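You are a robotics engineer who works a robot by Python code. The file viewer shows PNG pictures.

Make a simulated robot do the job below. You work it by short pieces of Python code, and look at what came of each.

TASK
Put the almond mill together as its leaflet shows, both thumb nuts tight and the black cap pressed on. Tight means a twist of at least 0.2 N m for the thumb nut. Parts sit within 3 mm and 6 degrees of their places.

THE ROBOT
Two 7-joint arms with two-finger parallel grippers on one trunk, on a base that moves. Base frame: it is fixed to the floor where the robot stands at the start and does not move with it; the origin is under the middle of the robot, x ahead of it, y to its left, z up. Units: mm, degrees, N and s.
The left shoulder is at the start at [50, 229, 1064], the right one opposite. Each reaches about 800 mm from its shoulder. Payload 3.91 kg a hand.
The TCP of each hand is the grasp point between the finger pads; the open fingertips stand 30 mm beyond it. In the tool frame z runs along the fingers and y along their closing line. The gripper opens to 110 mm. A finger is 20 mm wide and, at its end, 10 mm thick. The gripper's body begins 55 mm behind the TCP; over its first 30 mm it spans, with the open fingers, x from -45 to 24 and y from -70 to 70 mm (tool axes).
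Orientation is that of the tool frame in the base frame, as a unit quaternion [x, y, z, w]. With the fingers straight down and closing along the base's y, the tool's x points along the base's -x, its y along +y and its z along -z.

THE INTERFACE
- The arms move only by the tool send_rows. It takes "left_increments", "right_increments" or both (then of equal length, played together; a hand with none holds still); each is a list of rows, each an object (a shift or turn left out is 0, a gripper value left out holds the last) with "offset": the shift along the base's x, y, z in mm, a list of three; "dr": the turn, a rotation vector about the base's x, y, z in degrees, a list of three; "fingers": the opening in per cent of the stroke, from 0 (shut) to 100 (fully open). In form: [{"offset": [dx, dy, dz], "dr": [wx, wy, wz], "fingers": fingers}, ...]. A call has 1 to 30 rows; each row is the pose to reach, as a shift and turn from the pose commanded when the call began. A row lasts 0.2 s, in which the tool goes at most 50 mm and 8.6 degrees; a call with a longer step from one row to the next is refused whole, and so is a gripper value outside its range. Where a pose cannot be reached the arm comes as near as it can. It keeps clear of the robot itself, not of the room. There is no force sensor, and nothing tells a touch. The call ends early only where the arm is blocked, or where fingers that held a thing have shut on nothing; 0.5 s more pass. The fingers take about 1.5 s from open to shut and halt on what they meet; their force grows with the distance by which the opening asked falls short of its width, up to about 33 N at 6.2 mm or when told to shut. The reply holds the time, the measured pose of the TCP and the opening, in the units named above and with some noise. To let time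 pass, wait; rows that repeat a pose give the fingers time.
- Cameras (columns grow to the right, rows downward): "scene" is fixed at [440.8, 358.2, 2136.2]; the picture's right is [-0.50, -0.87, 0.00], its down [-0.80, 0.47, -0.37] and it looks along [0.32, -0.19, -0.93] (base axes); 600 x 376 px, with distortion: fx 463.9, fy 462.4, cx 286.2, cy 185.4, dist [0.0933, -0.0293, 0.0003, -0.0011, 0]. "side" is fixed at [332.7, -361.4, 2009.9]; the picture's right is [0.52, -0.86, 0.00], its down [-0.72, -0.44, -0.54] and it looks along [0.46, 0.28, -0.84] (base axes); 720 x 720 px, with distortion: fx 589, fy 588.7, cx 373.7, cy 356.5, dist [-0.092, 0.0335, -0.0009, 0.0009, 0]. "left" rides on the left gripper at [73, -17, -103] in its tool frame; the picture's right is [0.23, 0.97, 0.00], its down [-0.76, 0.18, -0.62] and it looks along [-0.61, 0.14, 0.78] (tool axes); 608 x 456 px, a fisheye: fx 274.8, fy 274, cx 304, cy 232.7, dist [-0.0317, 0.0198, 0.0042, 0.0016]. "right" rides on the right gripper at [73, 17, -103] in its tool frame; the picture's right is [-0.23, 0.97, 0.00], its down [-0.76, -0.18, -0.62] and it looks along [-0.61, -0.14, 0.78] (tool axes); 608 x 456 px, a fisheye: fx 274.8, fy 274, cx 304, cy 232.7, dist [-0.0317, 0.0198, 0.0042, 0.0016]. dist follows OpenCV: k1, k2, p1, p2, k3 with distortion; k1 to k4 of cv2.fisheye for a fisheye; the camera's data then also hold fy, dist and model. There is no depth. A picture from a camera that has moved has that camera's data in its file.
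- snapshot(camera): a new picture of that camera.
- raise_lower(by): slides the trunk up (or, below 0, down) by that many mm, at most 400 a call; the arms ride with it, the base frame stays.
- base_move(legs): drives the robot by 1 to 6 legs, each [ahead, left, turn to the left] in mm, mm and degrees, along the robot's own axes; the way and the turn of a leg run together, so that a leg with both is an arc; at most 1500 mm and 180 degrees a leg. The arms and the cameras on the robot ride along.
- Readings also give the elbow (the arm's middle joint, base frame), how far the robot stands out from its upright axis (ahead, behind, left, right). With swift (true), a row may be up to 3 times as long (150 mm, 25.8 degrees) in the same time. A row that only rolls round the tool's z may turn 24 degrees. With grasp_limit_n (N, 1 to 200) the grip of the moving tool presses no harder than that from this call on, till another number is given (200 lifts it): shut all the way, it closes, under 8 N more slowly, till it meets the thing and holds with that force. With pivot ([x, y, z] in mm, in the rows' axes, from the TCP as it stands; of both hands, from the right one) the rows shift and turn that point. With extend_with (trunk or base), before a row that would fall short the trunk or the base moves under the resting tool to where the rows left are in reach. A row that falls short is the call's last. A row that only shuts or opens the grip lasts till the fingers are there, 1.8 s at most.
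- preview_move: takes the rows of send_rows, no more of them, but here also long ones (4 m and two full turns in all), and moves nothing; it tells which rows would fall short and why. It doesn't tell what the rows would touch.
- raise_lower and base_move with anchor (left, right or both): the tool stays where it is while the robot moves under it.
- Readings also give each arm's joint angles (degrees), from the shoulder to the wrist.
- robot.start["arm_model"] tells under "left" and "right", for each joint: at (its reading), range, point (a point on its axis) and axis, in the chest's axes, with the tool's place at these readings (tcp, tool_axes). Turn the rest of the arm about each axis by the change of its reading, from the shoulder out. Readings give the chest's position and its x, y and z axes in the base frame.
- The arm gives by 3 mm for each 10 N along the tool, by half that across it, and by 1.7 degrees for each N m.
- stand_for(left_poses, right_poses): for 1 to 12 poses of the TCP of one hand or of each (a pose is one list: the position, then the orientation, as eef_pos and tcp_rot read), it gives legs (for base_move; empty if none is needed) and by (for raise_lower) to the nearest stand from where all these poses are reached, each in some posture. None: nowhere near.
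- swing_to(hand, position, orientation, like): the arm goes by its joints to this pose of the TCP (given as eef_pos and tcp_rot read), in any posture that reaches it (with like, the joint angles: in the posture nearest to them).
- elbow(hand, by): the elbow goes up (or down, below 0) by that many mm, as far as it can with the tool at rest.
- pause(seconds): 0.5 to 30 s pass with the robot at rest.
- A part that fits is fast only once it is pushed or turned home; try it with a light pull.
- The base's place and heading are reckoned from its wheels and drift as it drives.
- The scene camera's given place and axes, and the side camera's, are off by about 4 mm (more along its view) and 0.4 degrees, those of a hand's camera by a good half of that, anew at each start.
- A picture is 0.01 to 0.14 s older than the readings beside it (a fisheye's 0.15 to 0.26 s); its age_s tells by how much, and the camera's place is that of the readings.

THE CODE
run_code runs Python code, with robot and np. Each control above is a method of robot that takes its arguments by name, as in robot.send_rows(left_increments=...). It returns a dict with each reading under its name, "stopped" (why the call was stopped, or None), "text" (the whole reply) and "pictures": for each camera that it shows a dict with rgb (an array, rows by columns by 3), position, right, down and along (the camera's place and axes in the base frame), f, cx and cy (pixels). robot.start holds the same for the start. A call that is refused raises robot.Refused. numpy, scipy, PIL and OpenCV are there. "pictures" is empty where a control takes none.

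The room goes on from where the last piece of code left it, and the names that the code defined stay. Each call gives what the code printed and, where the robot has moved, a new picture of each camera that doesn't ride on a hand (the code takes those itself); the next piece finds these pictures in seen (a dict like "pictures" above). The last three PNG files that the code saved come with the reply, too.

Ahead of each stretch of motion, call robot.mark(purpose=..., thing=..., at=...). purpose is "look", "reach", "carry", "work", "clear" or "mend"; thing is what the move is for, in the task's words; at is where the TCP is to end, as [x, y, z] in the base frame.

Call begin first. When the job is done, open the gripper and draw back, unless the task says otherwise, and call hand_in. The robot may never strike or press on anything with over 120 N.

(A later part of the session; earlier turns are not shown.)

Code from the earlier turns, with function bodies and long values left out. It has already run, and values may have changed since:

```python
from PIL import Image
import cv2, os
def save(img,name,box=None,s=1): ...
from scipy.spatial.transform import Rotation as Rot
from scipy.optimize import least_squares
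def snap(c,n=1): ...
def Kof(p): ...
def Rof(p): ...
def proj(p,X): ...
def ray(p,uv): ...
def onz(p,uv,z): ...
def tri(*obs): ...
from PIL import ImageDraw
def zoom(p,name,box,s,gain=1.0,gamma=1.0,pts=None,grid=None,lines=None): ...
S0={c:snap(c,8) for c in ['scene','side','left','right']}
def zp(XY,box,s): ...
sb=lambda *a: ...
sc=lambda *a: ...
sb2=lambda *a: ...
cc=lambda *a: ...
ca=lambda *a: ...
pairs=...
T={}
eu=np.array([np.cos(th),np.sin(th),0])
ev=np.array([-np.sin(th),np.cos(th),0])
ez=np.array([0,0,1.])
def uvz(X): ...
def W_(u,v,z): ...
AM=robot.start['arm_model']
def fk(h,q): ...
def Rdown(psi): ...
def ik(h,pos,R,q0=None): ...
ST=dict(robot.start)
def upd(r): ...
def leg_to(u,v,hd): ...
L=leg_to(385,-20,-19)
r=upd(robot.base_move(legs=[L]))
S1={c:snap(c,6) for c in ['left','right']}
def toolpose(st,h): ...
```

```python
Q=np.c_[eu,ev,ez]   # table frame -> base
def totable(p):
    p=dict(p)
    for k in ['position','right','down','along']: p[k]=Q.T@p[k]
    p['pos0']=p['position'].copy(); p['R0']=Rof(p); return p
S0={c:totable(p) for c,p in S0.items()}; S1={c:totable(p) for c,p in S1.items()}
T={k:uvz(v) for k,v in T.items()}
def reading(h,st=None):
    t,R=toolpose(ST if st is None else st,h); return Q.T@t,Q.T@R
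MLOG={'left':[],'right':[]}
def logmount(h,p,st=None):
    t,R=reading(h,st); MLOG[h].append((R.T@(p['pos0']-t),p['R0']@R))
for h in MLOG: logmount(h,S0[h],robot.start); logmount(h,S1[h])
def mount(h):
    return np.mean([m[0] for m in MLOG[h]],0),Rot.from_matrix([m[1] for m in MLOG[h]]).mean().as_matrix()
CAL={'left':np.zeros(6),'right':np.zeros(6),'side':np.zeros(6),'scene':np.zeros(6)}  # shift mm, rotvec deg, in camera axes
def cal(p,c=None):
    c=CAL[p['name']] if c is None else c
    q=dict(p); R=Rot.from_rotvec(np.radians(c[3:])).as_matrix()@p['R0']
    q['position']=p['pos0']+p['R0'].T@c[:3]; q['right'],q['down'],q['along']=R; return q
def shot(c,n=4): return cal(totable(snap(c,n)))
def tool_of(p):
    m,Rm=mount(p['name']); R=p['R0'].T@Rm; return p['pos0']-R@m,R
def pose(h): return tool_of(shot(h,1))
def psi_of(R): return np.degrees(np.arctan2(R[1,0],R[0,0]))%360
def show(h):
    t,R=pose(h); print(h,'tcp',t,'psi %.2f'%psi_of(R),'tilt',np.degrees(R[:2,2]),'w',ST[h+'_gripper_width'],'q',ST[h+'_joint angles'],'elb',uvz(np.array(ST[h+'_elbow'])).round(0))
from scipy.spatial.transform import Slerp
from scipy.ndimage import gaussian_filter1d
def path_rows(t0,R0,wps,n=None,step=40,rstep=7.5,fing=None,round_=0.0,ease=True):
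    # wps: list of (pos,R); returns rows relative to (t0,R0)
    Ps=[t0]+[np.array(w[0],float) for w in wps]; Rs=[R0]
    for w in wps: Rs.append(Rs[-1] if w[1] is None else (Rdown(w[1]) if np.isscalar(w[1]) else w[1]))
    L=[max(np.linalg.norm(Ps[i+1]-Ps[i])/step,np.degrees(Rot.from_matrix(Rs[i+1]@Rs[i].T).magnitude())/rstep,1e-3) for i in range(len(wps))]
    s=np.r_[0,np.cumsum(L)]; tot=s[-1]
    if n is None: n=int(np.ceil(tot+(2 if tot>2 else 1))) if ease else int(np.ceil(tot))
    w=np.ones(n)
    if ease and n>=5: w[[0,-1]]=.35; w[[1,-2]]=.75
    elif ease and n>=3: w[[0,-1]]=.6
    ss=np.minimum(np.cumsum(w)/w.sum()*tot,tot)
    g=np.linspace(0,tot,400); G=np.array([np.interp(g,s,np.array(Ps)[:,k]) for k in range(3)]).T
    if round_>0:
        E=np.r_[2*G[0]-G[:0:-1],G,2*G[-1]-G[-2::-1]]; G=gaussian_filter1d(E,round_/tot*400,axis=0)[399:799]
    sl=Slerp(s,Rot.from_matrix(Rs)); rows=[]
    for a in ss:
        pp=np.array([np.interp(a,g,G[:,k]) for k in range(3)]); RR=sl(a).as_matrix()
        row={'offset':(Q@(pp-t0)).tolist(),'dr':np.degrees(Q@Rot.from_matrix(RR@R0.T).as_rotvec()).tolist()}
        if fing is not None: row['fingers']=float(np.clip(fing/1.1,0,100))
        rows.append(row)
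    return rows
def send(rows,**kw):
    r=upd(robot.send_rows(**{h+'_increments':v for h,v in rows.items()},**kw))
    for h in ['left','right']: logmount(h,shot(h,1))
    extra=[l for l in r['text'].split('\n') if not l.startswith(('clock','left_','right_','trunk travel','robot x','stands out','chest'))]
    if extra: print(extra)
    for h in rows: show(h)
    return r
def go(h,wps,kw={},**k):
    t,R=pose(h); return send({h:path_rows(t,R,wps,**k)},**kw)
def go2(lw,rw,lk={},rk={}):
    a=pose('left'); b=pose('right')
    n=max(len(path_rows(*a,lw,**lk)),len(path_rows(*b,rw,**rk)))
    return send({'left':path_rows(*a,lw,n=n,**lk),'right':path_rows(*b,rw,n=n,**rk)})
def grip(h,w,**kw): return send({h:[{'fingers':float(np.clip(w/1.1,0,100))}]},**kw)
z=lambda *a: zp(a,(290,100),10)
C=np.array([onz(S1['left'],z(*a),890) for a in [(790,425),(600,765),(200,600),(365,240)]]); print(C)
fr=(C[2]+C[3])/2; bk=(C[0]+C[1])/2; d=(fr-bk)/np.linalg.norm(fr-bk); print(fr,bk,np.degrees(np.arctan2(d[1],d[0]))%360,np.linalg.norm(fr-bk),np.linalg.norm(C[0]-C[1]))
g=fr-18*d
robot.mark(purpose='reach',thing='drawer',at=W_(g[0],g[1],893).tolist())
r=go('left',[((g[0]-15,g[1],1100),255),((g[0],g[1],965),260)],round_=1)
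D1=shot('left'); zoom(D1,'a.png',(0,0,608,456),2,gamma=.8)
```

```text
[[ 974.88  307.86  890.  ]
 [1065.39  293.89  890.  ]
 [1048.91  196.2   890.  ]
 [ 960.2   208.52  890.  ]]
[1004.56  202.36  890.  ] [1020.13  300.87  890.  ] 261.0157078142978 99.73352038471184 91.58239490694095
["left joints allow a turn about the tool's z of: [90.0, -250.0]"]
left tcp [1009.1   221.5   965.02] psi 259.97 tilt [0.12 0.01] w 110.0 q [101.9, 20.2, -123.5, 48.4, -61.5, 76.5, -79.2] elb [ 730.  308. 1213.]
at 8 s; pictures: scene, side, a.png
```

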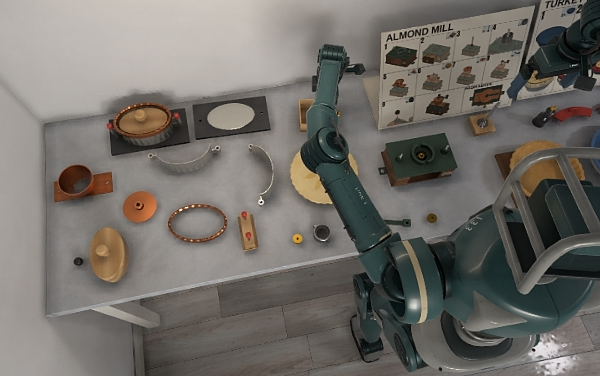

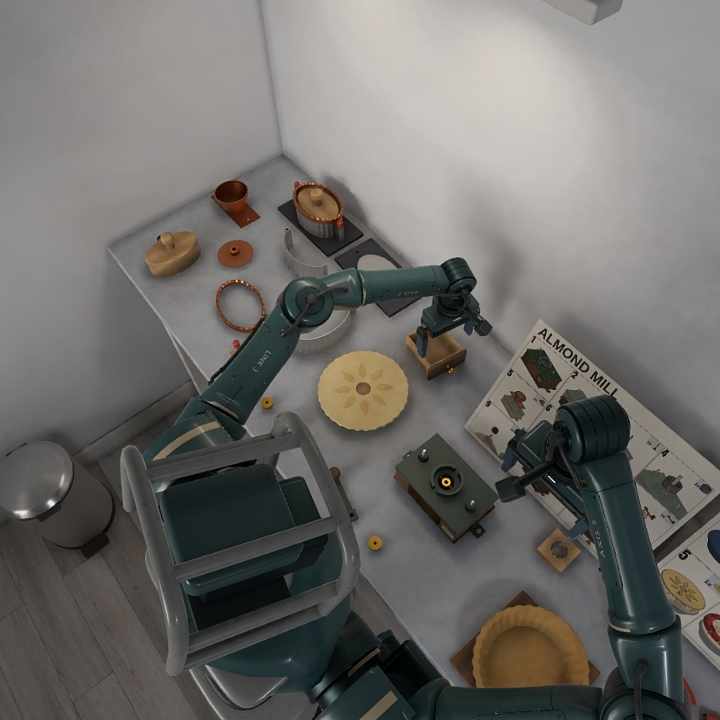

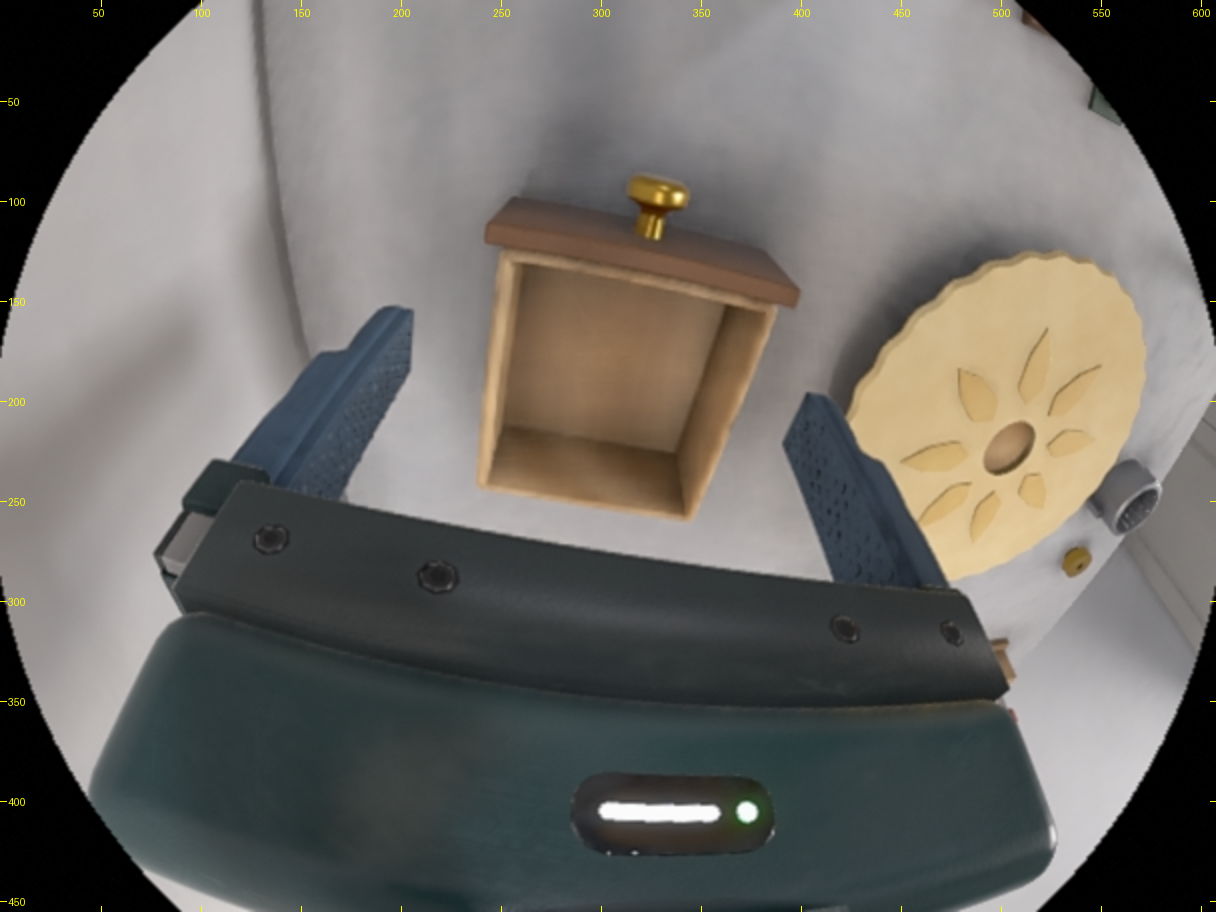

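```python
def ortho(p,name,c,half,s=8,ax=None,gamma=.8,gain=1,grid=10,marks=None,circles=None):
    # plan view: up = +u, left = +v (or given axes: right, up)
    c=np.array(c,float); hx,hy=(half,half) if np.isscalar(half) else half
    a,b=(np.array([0,-1.,0]),np.array([1.,0,0])) if ax is None else map(lambda x:np.array(x,float),ax)
    gx,gy=np.meshgrid((np.arange(int(2*hx*s))+.5)/s-hx,hy-(np.arange(int(2*hy*s))+.5)/s)
    X=c+gx[...,None]*a+gy[...,None]*b; uv=proj(p,X.reshape(-1,3)).reshape(*gx.shape,2).astype(np.float32)
    im=cv2.remap(p['flt'].astype(np.float32),uv[...,0],uv[...,1],cv2.INTER_CUBIC)
    im=Image.fromarray((255*(im*gain/255).clip(0,1)**gamma).astype(np.uint8)); d=ImageDraw.Draw(im,'RGBA')
    sa=np.sign(a[np.argmax(abs(a))]); sb_=np.sign(b[np.argmax(abs(b))]); ca_=c@a*sa; cb=c@b*sb_
    if grid:
        for k in np.arange(np.ceil((ca_-hx)/grid)*grid,ca_+hx,grid):
            x=(hx+(k-ca_)*sa)*s; d.line([x,0,x,im.height],fill=(255,255,0,60)); d.text((x+2,2),'%d'%k,fill=(255,255,0))
        for k in np.arange(np.ceil((cb-hy)/grid)*grid,cb+hy,grid):
            y=(hy-(k-cb)*sb_)*s; d.line([0,y,im.width,y],fill=(255,255,0,60)); d.text((2,y-11),'%d'%k,fill=(255,255,0))
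    if name: im.save(name)
    return im
def side_by(ims,name):
    o=Image.new('RGB',(sum(i.width for i in ims),max(i.height for i in ims))); x=0
    for i in ims: o.paste(i,(x,0)); x+=i.width
    o.save(name)
zoom(D1,'a.png',(170,80,430,270),5,gamma=.8)
ims=[zoom(D1,'t.png',(180,140,220,195),9,gamma=.6),zoom(D1,'t.png',(385,185,425,240),9,gamma=.6),zoom(S0['right'],'t.png',(180,185,220,240),9,gamma=.6),zoom(S0['right'],'t.png',(385,140,425,195),9,gamma=.6)]
os.remove('t.png'); side_by(ims,'b.png')
print(mount('left'),mount('right'))
```

```text
(array([  73.07,  -15.82, -105.08]), array([[ 0.23,  0.97,  0.  ],
       [-0.76,  0.18, -0.62],
       [-0.61,  0.14,  0.78]])) (array([  72.19,   17.33, -103.4 ]), array([[-0.23,  0.97,  0.  ],
       [-0.76, -0.18, -0.62],
       [-0.61, -0.14,  0.78]]))
at 8 s; pictures: a.png, b.png
```

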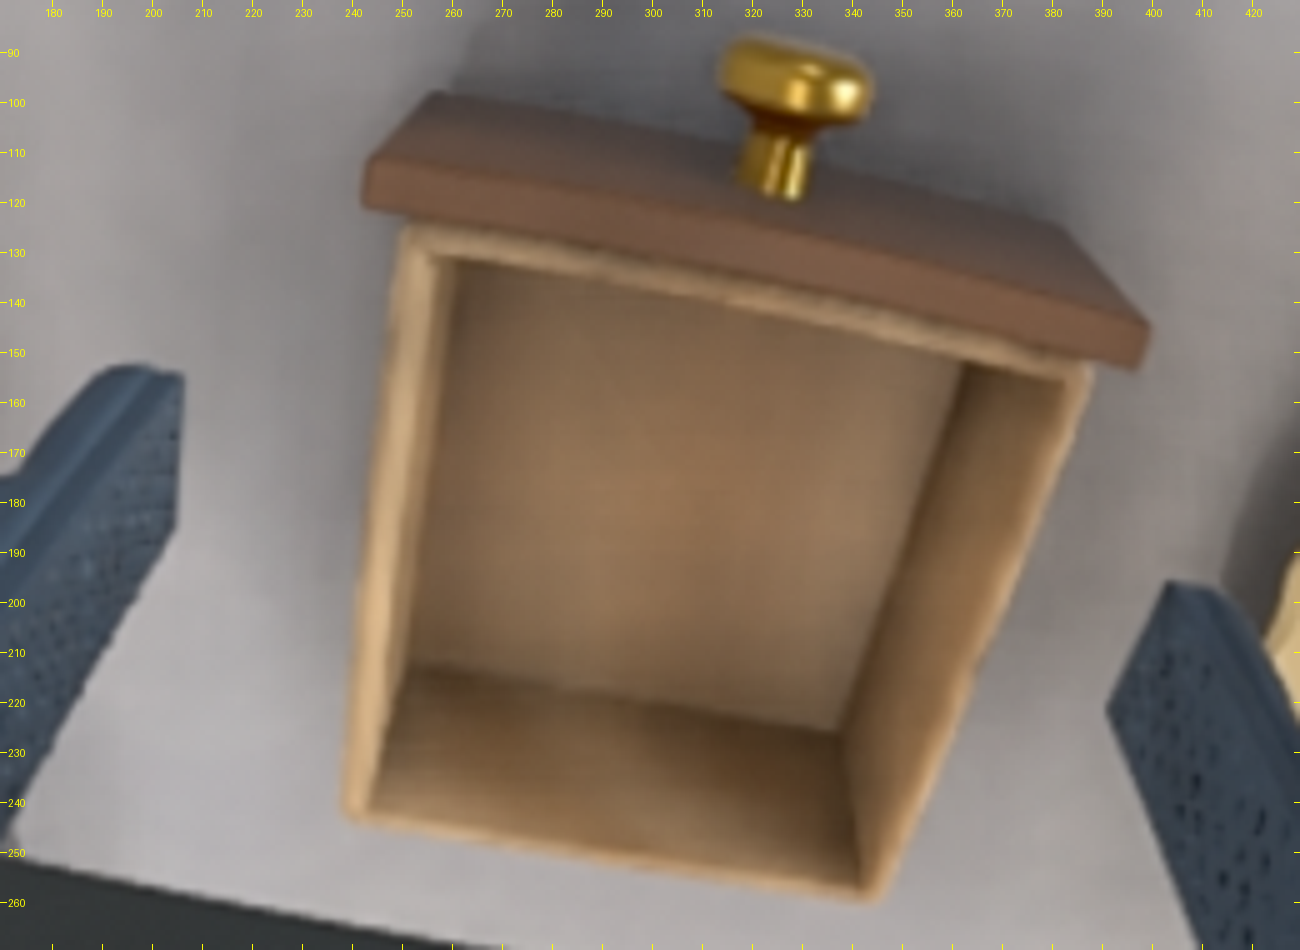

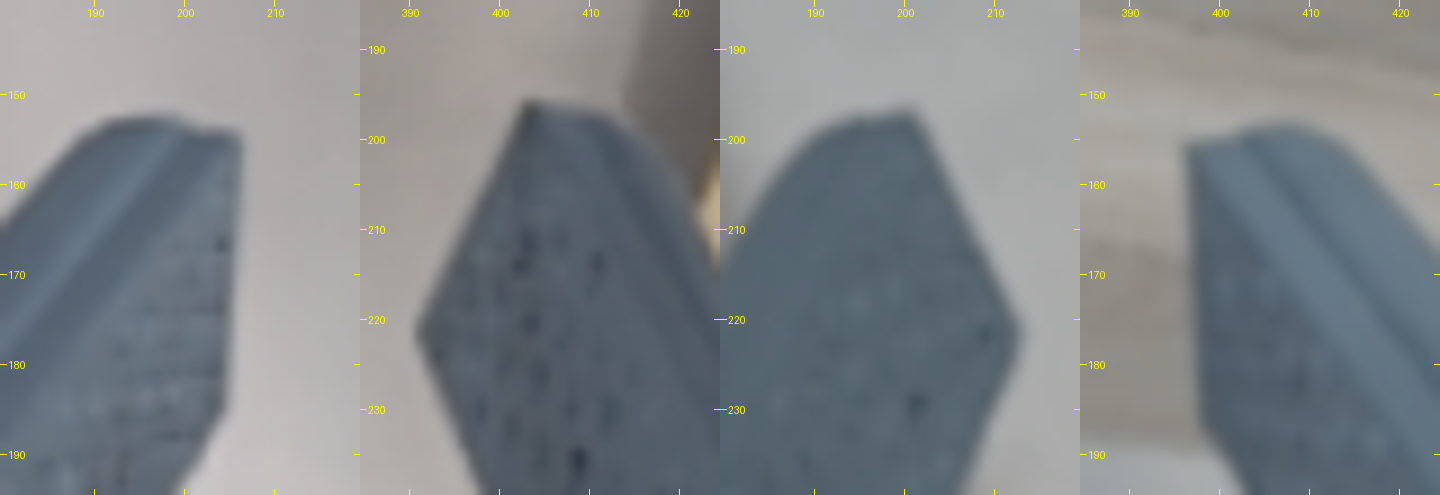

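```python
FT={'left':[(206.5,154.2),(204.6,185.3),(402.7,195.3),(390.3,221.5)],'right':[(201.5,196.3),(213.2,221.8),(395.7,155.3),(397.8,186.8)]}
def toolcam(p):
    t,R=tool_of(p); q=dict(p); q['position']=R.T@(p['position']-t)
    for k in ['right','down','along']: q[k]=R.T@p[k]
    return q
for h,p in [('left',D1),('right',S0['right'])]:
    q=toolcam(p)
    for zz in [30,24]: print(h,np.array([onz(q,a,zz) for a in FT[h]]).ravel())
z2=lambda *a: zp(a,(170,80),5)
for a,b in zip([(790,425),(600,765),(200,600),(365,240),(152,612),(345,205),(333,150)],[(882,905),(339,820),(403,220),(1097,366),(366,157),(1152,322),(1059,224)]):
    print(tri((S1['left'],z(*a)),(D1,z2(*b))),onz(D1,z2(*b),890))
for zz in [846,848,850,852,854]: print(zz,onz(D1,z2(433,89),zz),onz(D1,z2(1059,224),zz))
for zz in [890,892,894,896]: print(zz,onz(D1,z2(366,157),zz),onz(D1,z2(1152,322),zz))
```

```text
left [  9.86 -55.85  30.   -10.19 -56.    30.     9.68  59.13  30.   -10.27  59.3   30.  ]
left [ 12.67 -54.07  24.    -6.5  -54.21  24.    12.5   55.8   24.    -6.57  55.96  24.  ]
right [  9.21 -59.69  30.   -10.07 -60.24  30.     9.44  53.29  30.   -10.63  53.36  30.  ]
right [ 12.04 -56.23  24.    -6.37 -56.75  24.    12.27  51.67  24.    -6.9   51.74  24.  ]
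(array([969.43, 301.5 , 909.53]), [array([-0., -0.]), array([-0.,  0.])]) [964.26 320.27 890.  ]
(array([1057.23,  288.27,  909.07]), [array([0. , 0.1]), array([ 0.3, -0.1])]) [1062.88  305.19  890.  ]
(array([1043.76,  194.5 ,  902.07]), [array([-0.1, -0.1]), array([-0.3,  0.4])]) [1045.88  197.67  890.  ]
(array([955.03, 205.45, 910.45]), [array([-0., -0.]), array([-0.1,  0.2])]) [947.73 212.84 890.  ]
(array([1047.37,  184.96,  906.1 ]), [array([-0. , -0.1]), array([-0.1,  0.2])]) [1050.77  188.56  890.  ]
(array([948.81, 199.15, 910.08]), [array([-0.3, -0.2]), array([-0.4,  1. ])]) [940.76 204.95 890.  ]
(array([948.8 , 199.84, 862.31]), [array([-0.2, -0.1]), array([-0.2,  0.7])]) [957.09 192.26 890.  ]
846 [1048.95  187.    846.  ] [943.75 203.37 846.  ]
848 [1048.62  186.64  848.  ] [944.35 202.86 848.  ]
850 [1048.29  186.28  850.  ] [944.96 202.36 850.  ]
852 [1047.95  185.92  852.  ] [945.57 201.85 852.  ]
854 [1047.62  185.56  854.  ] [946.17 201.35 854.  ]
890 [1050.77  188.56  890.  ] [940.76 204.95 890.  ]
892 [1050.34  188.09  892.  ] [941.54 204.3  892.  ]
894 [1049.9   187.63  894.  ] [942.33 203.66 894.  ]
896 [1049.47  187.16  896.  ] [943.12 203.01 896.  ]
at 8 s; pictures: none, as the robot has not moved
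```

```python
V={'sc':(S0['scene'],0),'si':(S0['side'],0),'l0':(S0['left'],0),'r0':(S0['right'],0),'l1':(S1['left'],1),'r1':(S1['right'],1),'d1':(D1,1)}
OBS=[]
for k,(a,b) in pairs.items():
    if k in('tblFL','tblBL','cap','dB1','dB2','dF1','dF2','shafttop','burr','woodknob','dknob','studL','studR'): continue
    OBS+=[(k,'sc',np.array(a)),(k,'si',np.array(b))]
def add(v,box,s,**k):
    for n,xy in k.items(): OBS.append((n,v,zp(xy,box,s)))
add('sc',(280,85),5.5,pastry=(244,476)); add('si',(245,305),5.5,pastry=(651,459)); add('si',(310,400),4.5,tabR=(760,590))
add('sc',(40,140),7,eye3=(773,108)); add('si',(120,165),7,eye3=(1169,450))
add('sc',(365,0),7,leafR=(1022,740)); add('si',(450,300),4,leafR=(676,1116))
add('l0',(10,95),6,nut1=(632,104),crankhole=(799,181),crankknob=(968,364),FR=(311,356),FL=(676,536),BL=(640,777),bush=(465,567),bodyFRbot=(412,286),bodyFLbot=(761,462))
add('l0',(0,0),2,nut2=(555,397),ring=(489,373))
add('r0',(220,190),7,nut1=(579,201),crankhole=(854,222),crankknob=(1149,358),bodyFRbot=(215,470),bodyFLbot=(808,516))
add('l1',(130,0),3.5,BR=(180,176),BL=(500,209),bush=(352,85),nut2=(1111,43),leafL=(462,326),tabL=(555,120),leafTL=(329,788),pastry=(855,230),eye3=(1160,576))
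add('r1',(130,0),3.5,FR=(745,238),FL=(1101,215),BL=(1110,423),BR=(785,462),bush=(945,329),crankknob=(1180,40),tabR=(722,335),pastry=(1346,333),leafL=(1052,520),leafR=(369,647))
add('d1',(0,0),2,pastry=(1009,447),nut2=(1079,564),BL=(1088,108))
add('l1',(290,100),10,d1=(790,425),d2=(600,765),d3=(152,612),d4=(333,150))
add('d1',(170,80),5,d1=(882,905),d2=(339,820),d3=(366,157),d4=(1059,224),d5=(1152,322))
add('r1',(130,0),3.5,d1=(1372,572),d2=(1333,682),d4=(1228,526),d3=(1226,686))
add('si',(245,305),5.5,d1=(887,168),d2=(1068,83),d4=(1009,416),d3=(1222,253))
add('sc',(280,85),5.5,d1=(105,217),d2=(102,76),d4=(296,263))
def bundle(verbose=True):
    names=sorted({o[0] for o in OBS if sum(q[0]==o[0] for q in OBS)>1}); ob=[o for o in OBS if o[0] in names]
    cams=['left','right','side','scene']; ns=max(v[1] for v in V.values())
    X0=np.array([tri(*[(V[o[1]][0],o[2]) for o in ob if o[0]==n])[0] for n in names])
    sig=np.r_[[2,2,3,.22,.22,.22]*2,[4,4,7,.4,.4,.4]*2,[5,5,.5]*ns]
    def unpack(x): return dict(zip(cams,x[:24].reshape(4,6))),np.r_[np.zeros(3),x[24:24+3*ns]].reshape(-1,3),x[24+3*ns:].reshape(-1,3)
    def tos(X,o): return (X-[800,0,0])@Rot.from_rotvec([0,0,np.radians(o[2])]).as_matrix().T+[800+o[0],o[1],0]
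    def f(x):
        c,o,X=unpack(x); res=[]
        for v,(p,s) in V.items():
            oo=[q for q in ob if q[1]==v]
            if oo: res.append(((proj(cal(p,c[p['name']]),tos(X[[names.index(q[0]) for q in oo]],o[s]))-[q[2] for q in oo])/.4).ravel())
        return np.r_[np.concatenate(res),x[:len(sig)]/sig]
    s=least_squares(f,np.r_[np.zeros(len(sig)),X0.ravel()],loss='soft_l1',f_scale=1.5)
    c,o,X=unpack(s.x); sd=np.sqrt(np.diag(np.linalg.inv(s.jac.T@s.jac))); cs,os_,Xs=unpack(sd)
    print('rms px',.4*np.sqrt(np.mean(s.fun[:-len(sig)]**2)),'max',.4*abs(s.fun[:-len(sig)]).max())
    for k in cams: print(k,c[k],cs[k])
    print(o,os_)
    B={n:tos(X[i],o[-1]) for i,n in enumerate(names)}
    if verbose:
        for i,n in enumerate(names): print(n,B[n],Xs[i])
    return c,o,B
c,ODO,B=bundle(); CAL.update(c)
for h,p in [('left',D1),('right',S0['right'])]:
    q=toolcam(cal(p)); print(h,q['position'],np.array([onz(q,a,30) for a in FT[h]]).ravel())
```

```text
rms px 4.561595486635658 max 47.98682636632361
left [-3.5   1.77 -0.02 -0.05 -0.45 -0.34] [1.27 1.58 1.67 0.15 0.16 0.16]
right [ 0.98 -1.37 -0.05 -0.04 -0.66 -0.17] [1.59 1.73 1.92 0.16 0.19 0.15]
side [-1.21 -3.58 -0.04  0.27  0.04  0.07] [3.32 3.53 2.96 0.17 0.16 0.18]
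scene [ 2.58  1.45  7.86 -0.29 -0.17 -0.09] [3.59 3.59 3.3  0.16 0.16 0.17]
[[0.   0.   0.  ]
 [0.61 1.96 0.1 ]] [[0.   0.   0.  ]
 [1.58 1.54 0.14]]
BL [857.47  84.07 910.21] [1.68 1.99 2.22]
BR [853.04 -98.81 924.01] [2.07 1.89 2.85]
FL [740.83  76.91 921.86] [1.62 1.54 2.8 ]
FR [740.41 -98.53 923.66] [1.86 1.75 2.77]
bodyFLbot [741.19  78.41 861.45] [1.7  1.5  2.84]
bodyFRbot [ 741.54 -100.21  860.36] [1.99 1.78 2.87]
bush [794.91 -11.29 925.97] [1.77 1.65 2.62]
crankhole [623.5   68.63 871.7 ] [1.51 1.3  2.71]
crankknob [647.   153.77 889.75] [1.35 1.22 2.51]
d1 [970.61 305.12 908.14] [1.51 1.95 2.39]
d2 [1059.81  291.69  906.7 ] [1.81 2.19 2.62]
d3 [1049.87  187.31  902.63] [2.05 2.14 3.98]
d4 [949.43 201.63 862.02] [1.57 1.85 2.58]
eye3 [954.8  752.5  900.59] [3.53 3.17 6.44]
hc1 [943.68 875.43 862.33] [3.26 3.67 5.65]
hc2 [881.44 875.59 860.75] [3.04 3.56 5.58]
hhole [912.89 889.77 862.4 ] [3.2 3.7 5.7]
htop [910.79 953.86 919.66] [3.36 4.01 5.67]
leafL [929.76  66.65 866.91] [1.98 1.92 3.17]
leafR [ 934.15 -353.66  864.64] [3.22 2.73 4.58]
leafTL [1082.64   68.4  1124.51] [2.4  2.25 2.87]
lidhole [817.38 802.3  885.03] [2.6  3.02 4.98]
nut1 [623.16  -3.54 873.52] [1.63 1.41 2.72]
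nut2 [633.98 380.83 879.08] [1.17 1.18 2.69]
pastry [811.61 264.82 896.85] [1.37 1.53 2.32]
ring [637.77 311.03 888.11] [1.47 1.2  3.2 ]
tabL [793.51  92.67 868.18] [1.8  1.67 3.3 ]
tabR [ 795.79 -113.49  863.21] [ 3.15  2.1  10.11]
left [  70.94  -18.92 -106.2 ] [  7.88 -57.83  30.   -12.22 -57.96  30.     7.23  58.22  30.   -12.93  58.37  30.  ]
right [  73.04   18.53 -102.58] [ 10.19 -55.9   30.    -8.89 -56.36  30.    10.4   56.13  30.    -9.65  56.31  30.  ]
at 8 s; pictures: none, as the robot has not moved
```

```python
OBS=[o for o in OBS if not(o[0]=='BL' and o[1]=='d1')]
c,ODO,B=bundle(); CAL.update(c)
for h,p in [('left',D1),('right',S0['right'])]:
    q=toolcam(cal(p)); print(h,q['position'],np.array([onz(q,a,30) for a in FT[h]]).ravel())
p=cal(D1)
for zz in [905,908]:
    C=np.array([onz(p,z2(*b),zz) for b in [(882,905),(339,820),(403,220),(1097,366),(366,157),(1152,322),(360,206),(1139,373)]]); print(C.ravel())
    fr=(C[2]+C[3])/2; bk=(C[0]+C[1])/2; d=(fr-bk)/np.linalg.norm(fr-bk); print(fr,bk,np.degrees(np.arctan2(d[1],d[0]))%360,np.linalg.norm(fr-bk),np.linalg.norm(C[0]-C[1]),np.linalg.norm(C[2]-C[3]),np.linalg.norm(C[4]-C[5]),np.degrees(np.arctan2(*(C[4]-C[5])[1::-1])))
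```

```text
rms px 3.800334342746152 max 48.60110005795923
left [-2.99  0.91  0.    0.18 -0.19 -0.21] [1.16 1.46 1.63 0.15 0.14 0.15]
right [ 2.69  0.01 -0.38  0.13 -0.58 -0.15] [1.79 1.56 1.87 0.16 0.18 0.14]
side [-2.79 -2.69  5.21  0.21 -0.01  0.1 ] [3.5  3.27 2.96 0.16 0.17 0.18]
scene [ 1.87  0.79 12.28 -0.31 -0.27 -0.09] [3.45 3.52 3.29 0.16 0.16 0.16]
[[0.   0.   0.  ]
 [3.8  0.32 0.12]] [[0.   0.   0.  ]
 [1.53 1.4  0.14]]
BL [853.35  76.37 929.6 ] [1.65 1.57 2.51]
BR [854.44 -98.7  928.71] [1.97 1.75 2.7 ]
FL [743.06  75.45 926.62] [1.53 1.41 2.65]
FR [742.49 -98.56 928.92] [1.75 1.64 2.62]
bodyFLbot [743.52  77.   866.71] [1.61 1.37 2.67]
bodyFRbot [ 743.74 -100.26  866.01] [1.88 1.66 2.71]
bush [796.75 -11.86 930.79] [1.67 1.52 2.5 ]
crankhole [626.74  67.34 876.33] [1.42 1.21 2.56]
crankknob [650.08 151.9  894.13] [1.27 1.12 2.34]
d1 [971.87 302.3  911.18] [1.46 1.79 2.24]
d2 [1059.36  288.48  910.83] [1.71 2.02 2.41]
d3 [1048.75  185.46  909.54] [1.88 1.95 3.36]
d4 [951.18 200.41 865.41] [1.5  1.66 2.39]
eye3 [955.89 746.87 904.28] [3.44 3.04 6.24]
hc1 [944.73 868.82 866.44] [3.12 3.51 5.33]
hc2 [882.98 869.03 864.71] [2.91 3.41 5.28]
hhole [914.17 883.08 866.44] [3.06 3.54 5.39]
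htop [912.06 946.81 923.23] [3.21 3.84 5.35]
leafL [930.84  65.37 871.92] [1.88 1.75 3.01]
leafR [ 934.26 -351.26  871.77] [3.09 2.57 4.4 ]
leafTL [1082.55   67.46 1126.97] [2.36 2.07 2.76]
lidhole [819.44 796.4  888.56] [2.49 2.88 4.72]
nut1 [626.39  -4.32 878.24] [1.54 1.33 2.56]
nut2 [638.3  378.17 880.34] [1.12 1.05 2.45]
pastry [814.52 263.36 898.32] [1.32 1.37 2.15]
ring [641.08 308.1  891.91] [1.4  1.1  3.01]
tabL [795.79  91.22 872.59] [1.74 1.55 3.18]
tabR [ 797.49 -113.4   869.2 ] [ 3.1   1.98 10.02]
left [  71.7   -18.58 -105.65] [  8.03 -58.04  30.   -12.12 -58.22  30.     7.45  57.7   30.   -12.69  57.88  30.  ]
right [  71.8    20.01 -103.7 ] [  7.97 -55.52  30.   -11.34 -56.02  30.     8.21  57.65  30.   -12.05  57.84  30.  ]
[ 970.1   308.44  905.   1061.05  293.99  905.   1045.28  194.92  905.    954.83  209.13  905.   1049.76  186.53  905.    948.39  201.86  905.
 1050.7   192.99  905.    948.69  209.41  905.  ]
[1000.05  202.03  905.  ] [1015.58  301.22  905.  ] 261.1055305310798 100.39599375867235 92.09021603275727 91.55336557393753 102.52475232927678 -8.603115537138695
[ 970.91  305.53  908.   1060.21  291.34  908.   1044.72  194.07  908.    955.92  208.02  908.   1049.12  185.82  908.    949.59  200.88  908.
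 1050.05  192.17  908.    949.89  208.29  908.  ]
[1000.32  201.04  908.  ] [1015.56  298.44  908.  ] 261.1055305310798 98.57801702194374 90.42264082223332 89.89551168404302 100.66822790339648 -8.603115537138725
at 8 s; pictures: none, as the robot has not moved
```

```python
def resid():
    def tos(X,o): return (X-[800,0,0])@Rot.from_rotvec([0,0,np.radians(o[2])]).as_matrix().T+[800+o[0],o[1],0]
    for n,v,uv in OBS:
        if n in B:
            X=B[n] if V[v][1]==1 else tos(B[n],-ODO[1])
            e=proj(cal(V[v][0]),X)-uv
            if np.linalg.norm(e)>.9: print(n,v,e)
resid()
```

```text
eye3 si [0.76 1.05]
FL l0 [-0.16  0.97]
eye3 l1 [48.6  24.37]
FL r1 [-1.02 -0.66]
d2 r1 [0.85 0.67]
d3 r1 [-0.5   0.98]
d2 si [-0.15 -0.93]
d1 sc [1.12 0.31]
at 8 s; pictures: none, as the robot has not moved
```

```python
OBS=[o for o in OBS if not(o[0]=='eye3' and o[1]=='l1')]
c,ODO,B=bundle(); CAL.update(c); resid()
for h,p in [('left',D1),('right',S0['right'])]:
    q=toolcam(cal(p)); print(h,q['position'],np.array([onz(q,a,30) for a in FT[h]]).ravel())
p=cal(D1)
for zz in [908,910]:
    C=np.array([onz(p,z2(*b),zz) for b in [(882,905),(339,820),(403,220),(1097,366),(366,157),(1152,322),(360,206),(1139,373)]])
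    fr=(C[2]+C[3])/2; bk=(C[0]+C[1])/2; d=(fr-bk)/np.linalg.norm(fr-bk); print(fr,bk,np.degrees(np.arctan2(d[1],d[0]))%360,np.linalg.norm(fr-bk),np.linalg.norm(C[0]-C[1]),np.linalg.norm(C[2]-C[3]),np.linalg.norm(C[4]-C[5]),np.degrees(np.arctan2(*(C[4]-C[5])[1::-1])))
uf=(B['FL'][0]+B['FR'][0])/2-ODO[1][0]
ims=[ortho(cal(S0[k]),None,(uf,-11,895),(100,45),s=6,ax=((0,-1,0),(0,0,1)),gamma=.6) for k in ['left','right','side']]
o=Image.new('RGB',(1200,1620)); [o.paste(im,(0,540*i)) for i,im in enumerate(ims)]; o.save('a.png')
```

```text
rms px 0.28753557978562044 max 1.1929693884986818
left [-1.86  1.16  0.22  0.09 -0.08 -0.12] [1.06 1.45 1.62 0.14 0.13 0.14]
right [ 1.55 -0.12 -1.08  0.13 -0.6  -0.13] [1.59 1.54 1.86 0.15 0.17 0.14]
side [-0.08  0.97  2.22  0.03  0.1   0.14] [3.19 3.01 2.83 0.14 0.15 0.17]
scene [ 1.16  0.46 10.55 -0.31 -0.3  -0.1 ] [3.35 3.51 3.24 0.16 0.15 0.16]
[[0.   0.   0.  ]
 [2.52 0.48 0.11]] [[0.   0.   0.  ]
 [1.44 1.33 0.14]]
BL [852.85  75.97 929.16] [1.54 1.5  2.5 ]
BR [854.01 -99.5  928.22] [1.84 1.66 2.68]
FL [742.34  74.94 926.03] [1.45 1.36 2.64]
FR [741.79 -99.51 928.72] [1.64 1.55 2.6 ]
bodyFLbot [742.73  76.53 866.28] [1.52 1.31 2.66]
bodyFRbot [ 742.96 -101.15  865.78] [1.76 1.58 2.69]
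bush [796.18 -12.5  930.36] [1.56 1.45 2.49]
crankhole [625.78  66.77 875.73] [1.34 1.16 2.55]
crankknob [649.11 151.61 893.56] [1.19 1.08 2.33]
d1 [971.22 302.08 911.13] [1.37 1.74 2.26]
d2 [1058.53  288.19  911.07] [1.62 1.97 2.44]
d3 [1047.89  185.3   910.21] [1.76 1.87 3.23]
d4 [950.63 200.26 865.43] [1.4  1.59 2.39]
eye3 [951.4  744.88 914.75] [2.68 2.79 4.41]
hc1 [942.16 868.19 870.85] [3.04 3.42 5.13]
hc2 [880.53 868.47 868.94] [2.84 3.33 5.09]
hhole [911.61 882.41 870.88] [2.99 3.46 5.19]
htop [909.28 945.84 928.  ] [3.13 3.74 5.14]
leafL [930.31  64.96 871.85] [1.77 1.67 2.96]
leafR [ 933.57 -352.07  872.35] [2.95 2.46 4.36]
leafTL [1083.09   67.27 1126.02] [2.2  1.98 2.7 ]
lidhole [817.34 796.23 891.9 ] [2.44 2.83 4.58]
nut1 [625.46  -5.09 877.67] [1.44 1.26 2.54]
nut2 [637.33 378.43 878.96] [1.08 1.02 2.43]
pastry [813.93 263.29 897.74] [1.25 1.31 2.15]
ring [639.92 308.18 891.32] [1.35 1.06 2.97]
tabL [795.17  90.81 872.22] [1.66 1.5  3.18]
tabR [ 796.97 -114.21  868.65] [3.01 1.91 9.9 ]
FL l0 [-0.16  0.91]
FL r1 [-1.09 -0.65]
d2 r1 [0.91 0.62]
d3 r1 [-0.28  0.99]
d1 sc [1.19 0.35]
left [  71.63  -17.4  -105.63] [  8.09 -57.25  30.   -12.05 -57.42  30.     7.68  58.33  30.   -12.41  58.5   30.  ]
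right [  72.58   19.01 -104.17] [  8.47 -56.73  30.   -10.91 -57.23  30.     8.77  56.85  30.   -11.57  57.04  30.  ]
[999.64 201.01 908.  ] [1014.86  298.22  908.  ] 261.0993944020492 98.39284703189158 90.24967913286983 89.78530021127776 100.55157398846937 -8.55796718963362
[999.81 200.36 910.  ] [1014.84  296.37  910.  ] 261.0993944020492 97.18300613326201 89.13996682961927 88.68129792281728 99.31518932939551 -8.557967189633617
at 8 s; pictures: a.png
```

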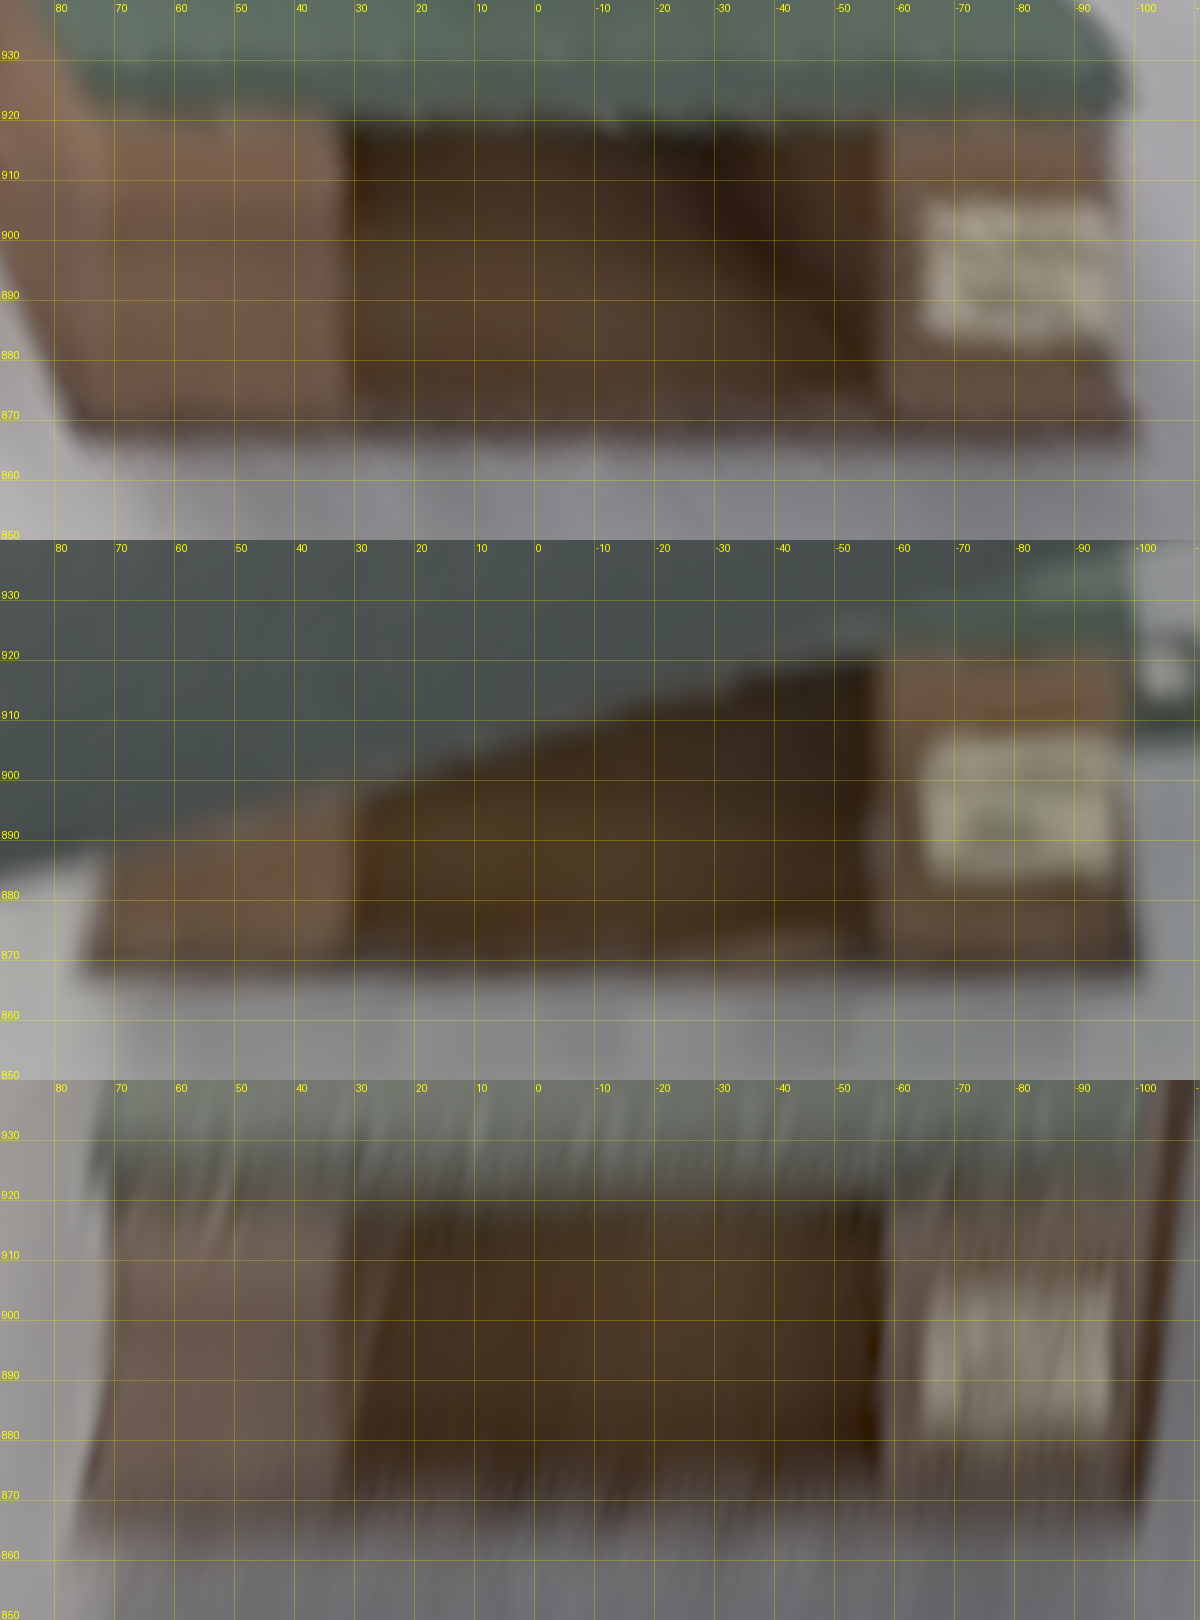

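```python
ZT=865
g=fr-17*d
r=go('left',[((g[0],g[1],908),261.2)],step=25)
D2=shot('left')
r=grip('left',0)
D3=shot('left')
zoom(D2,'a.png',(130,50,500,330),3,gamma=.8); zoom(D3,'b.png',(130,50,500,330),3,gamma=.8)
```

```text
["left joints allow a turn about the tool's z of: [90.0, -250.0]"]
left tcp [1001.89  216.51  907.8 ] psi 261.10 tilt [-0.01 -0.01] w 110.0 q [96.9, 20.5, -124.2, 50.6, -63.5, 70.5, -76.0] elb [ 731.  310. 1190.]
["left joints allow a turn about the tool's z of: [90.0, -250.0]"]
left tcp [1001.96  216.58  908.2 ] psi 261.08 tilt [ 0.05 -0.02] w 88.8 q [96.9, 20.6, -124.2, 50.6, -63.6, 70.5, -76.1] elb [ 731.  310. 1190.]
at 11 s; pictures: scene, side, a.png, b.png
```

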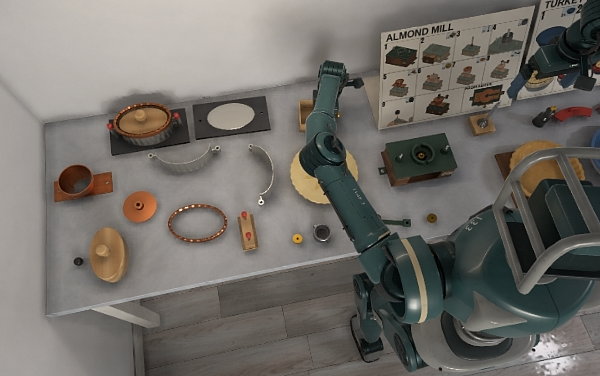

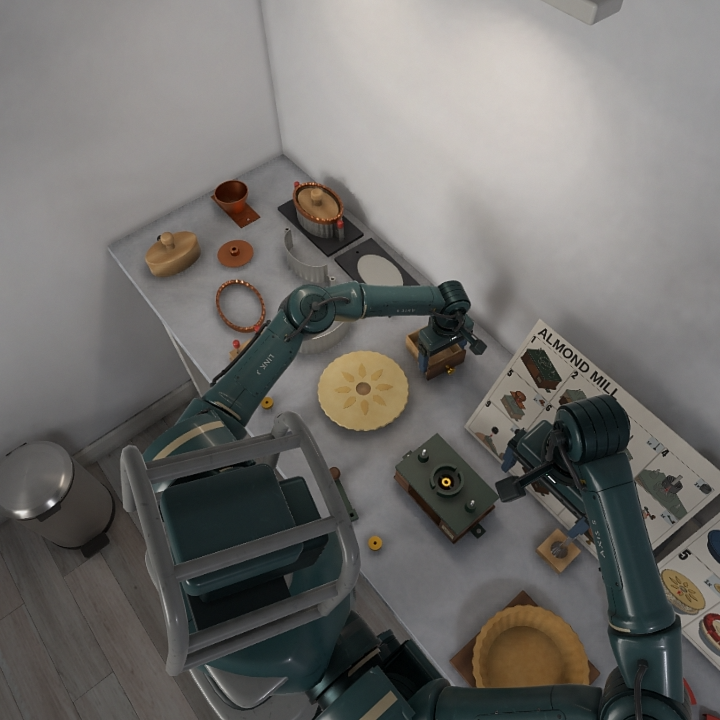

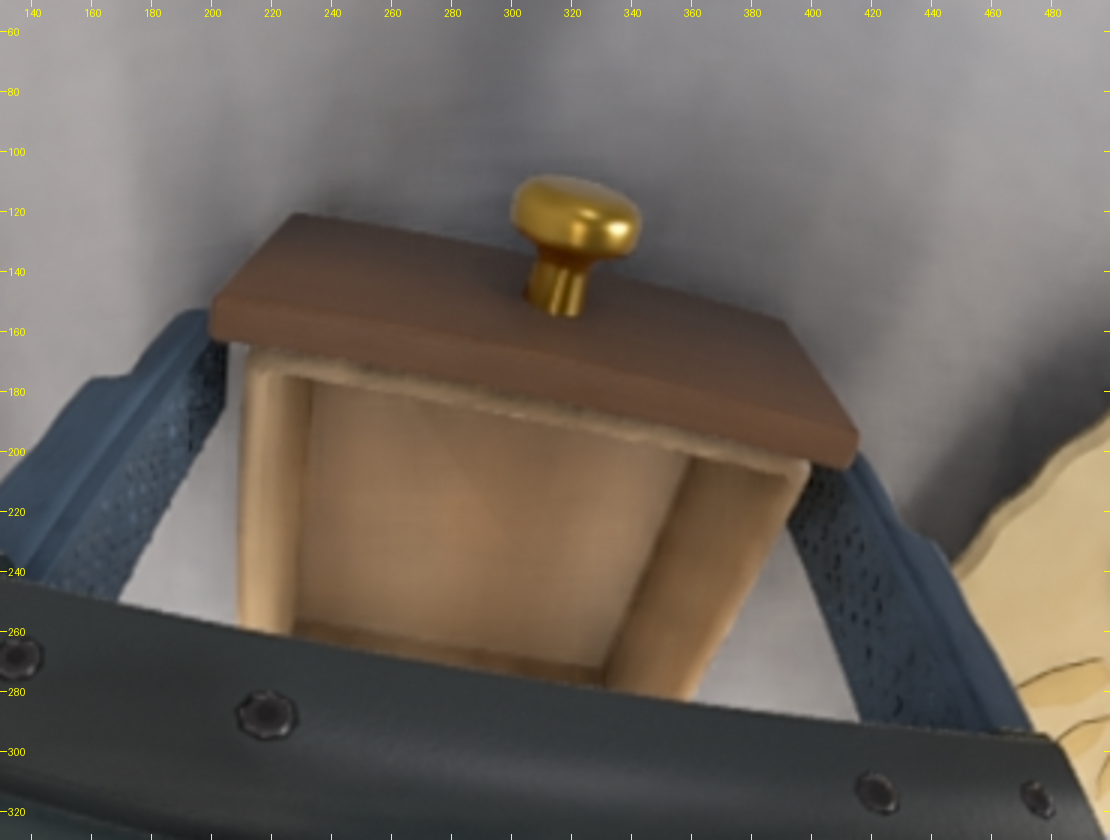

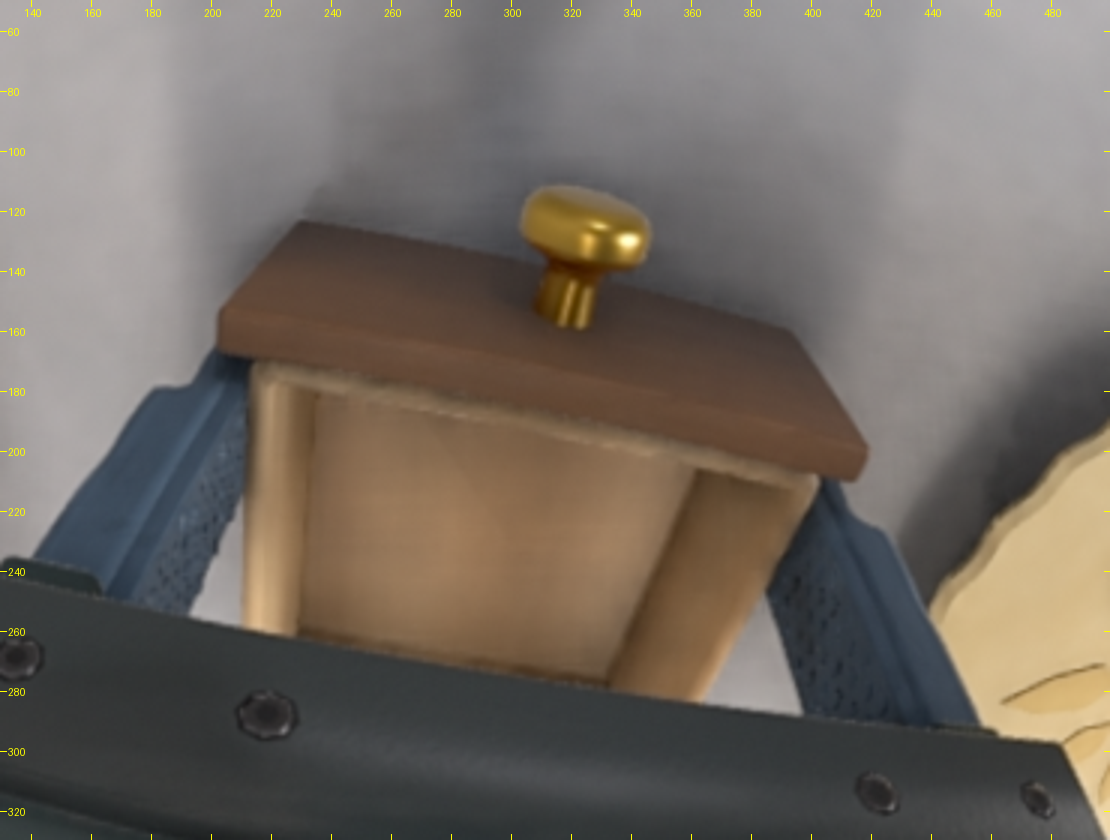

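```python
V['d2']=(D2,1)
add('d1',(170,80),5,d6=(433,89),d7=(360,206),d8=(1139,373))
add('d2',(130,50),3,d3=(214,298),d5=(860,433),d4=(785,319),d6=(294,211),d7=(209,338),d8=(849,469))
c,ODO,B=bundle(False); CAL.update(c)
for k in ['d1','d2','d3','d5','d7','d8','d4','d6','FL','FR','bodyFLbot','bodyFRbot','nut1']: print(k,B[k])
robot.mark(purpose='carry',thing='drawer',at=W_(722,-12.5,916).tolist())
r=go('left',[((1000,216,1000),261),((820,170,1010),215),((660,60,990),185),((640,-12.5,965),180)],round_=.9)
D4=shot('left'); zoom(D4,'a.png',(0,0,608,456),2,gamma=.8)
zoom(shot('right'),'b.png',(0,0,608,456),2,gamma=.8)
```

```text
rms px 0.3422770230485419 max 1.3497104118713992
left [ 0.67  1.21  1.44 -0.2   0.09  0.1 ] [0.97 1.47 1.66 0.13 0.12 0.13]
right [ 0.84 -0.71 -1.75  0.07 -0.53  0.05] [1.51 1.57 1.9  0.15 0.17 0.13]
side [-0.2  -0.23  0.93  0.14  0.08  0.27] [3.18 3.02 2.78 0.14 0.15 0.17]
scene [-0.59  0.4   8.13 -0.25 -0.36  0.06] [3.32 3.48 3.22 0.16 0.15 0.16]
[[0.   0.   0.  ]
 [0.16 0.42 0.13]] [[0.   0.   0.  ]
 [1.36 1.3  0.14]]
d1 [969.19 302.15 908.91]
d2 [1056.65  288.37  909.24]
d3 [1046.93  185.6   906.18]
d5 [946.41 202.33 902.21]
d7 [1048.12  191.84  906.52]
d8 [945.67 210.24 900.87]
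d4 [948.94 199.98 861.75]
d6 [1046.43  184.86  861.39]
FL [740.28  74.02 923.93]
FR [ 739.94 -100.99  927.83]
bodyFLbot [740.55  75.44 864.18]
bodyFRbot [ 741.01 -102.82  864.63]
nut1 [623.06  -6.69 876.06]
["left joints allow a turn about the tool's z of: [100.0, -280.0]"]
left tcp [637.03 -12.49 964.7 ] psi 180.34 tilt [-0.09  0.33] w 88.8 q [117.7, 7.2, -111.9, 127.8, -76.8, 60.1, -68.7] elb [ 713.  236. 1299.]
at 15 s; pictures: scene, side, a.png, b.png
```

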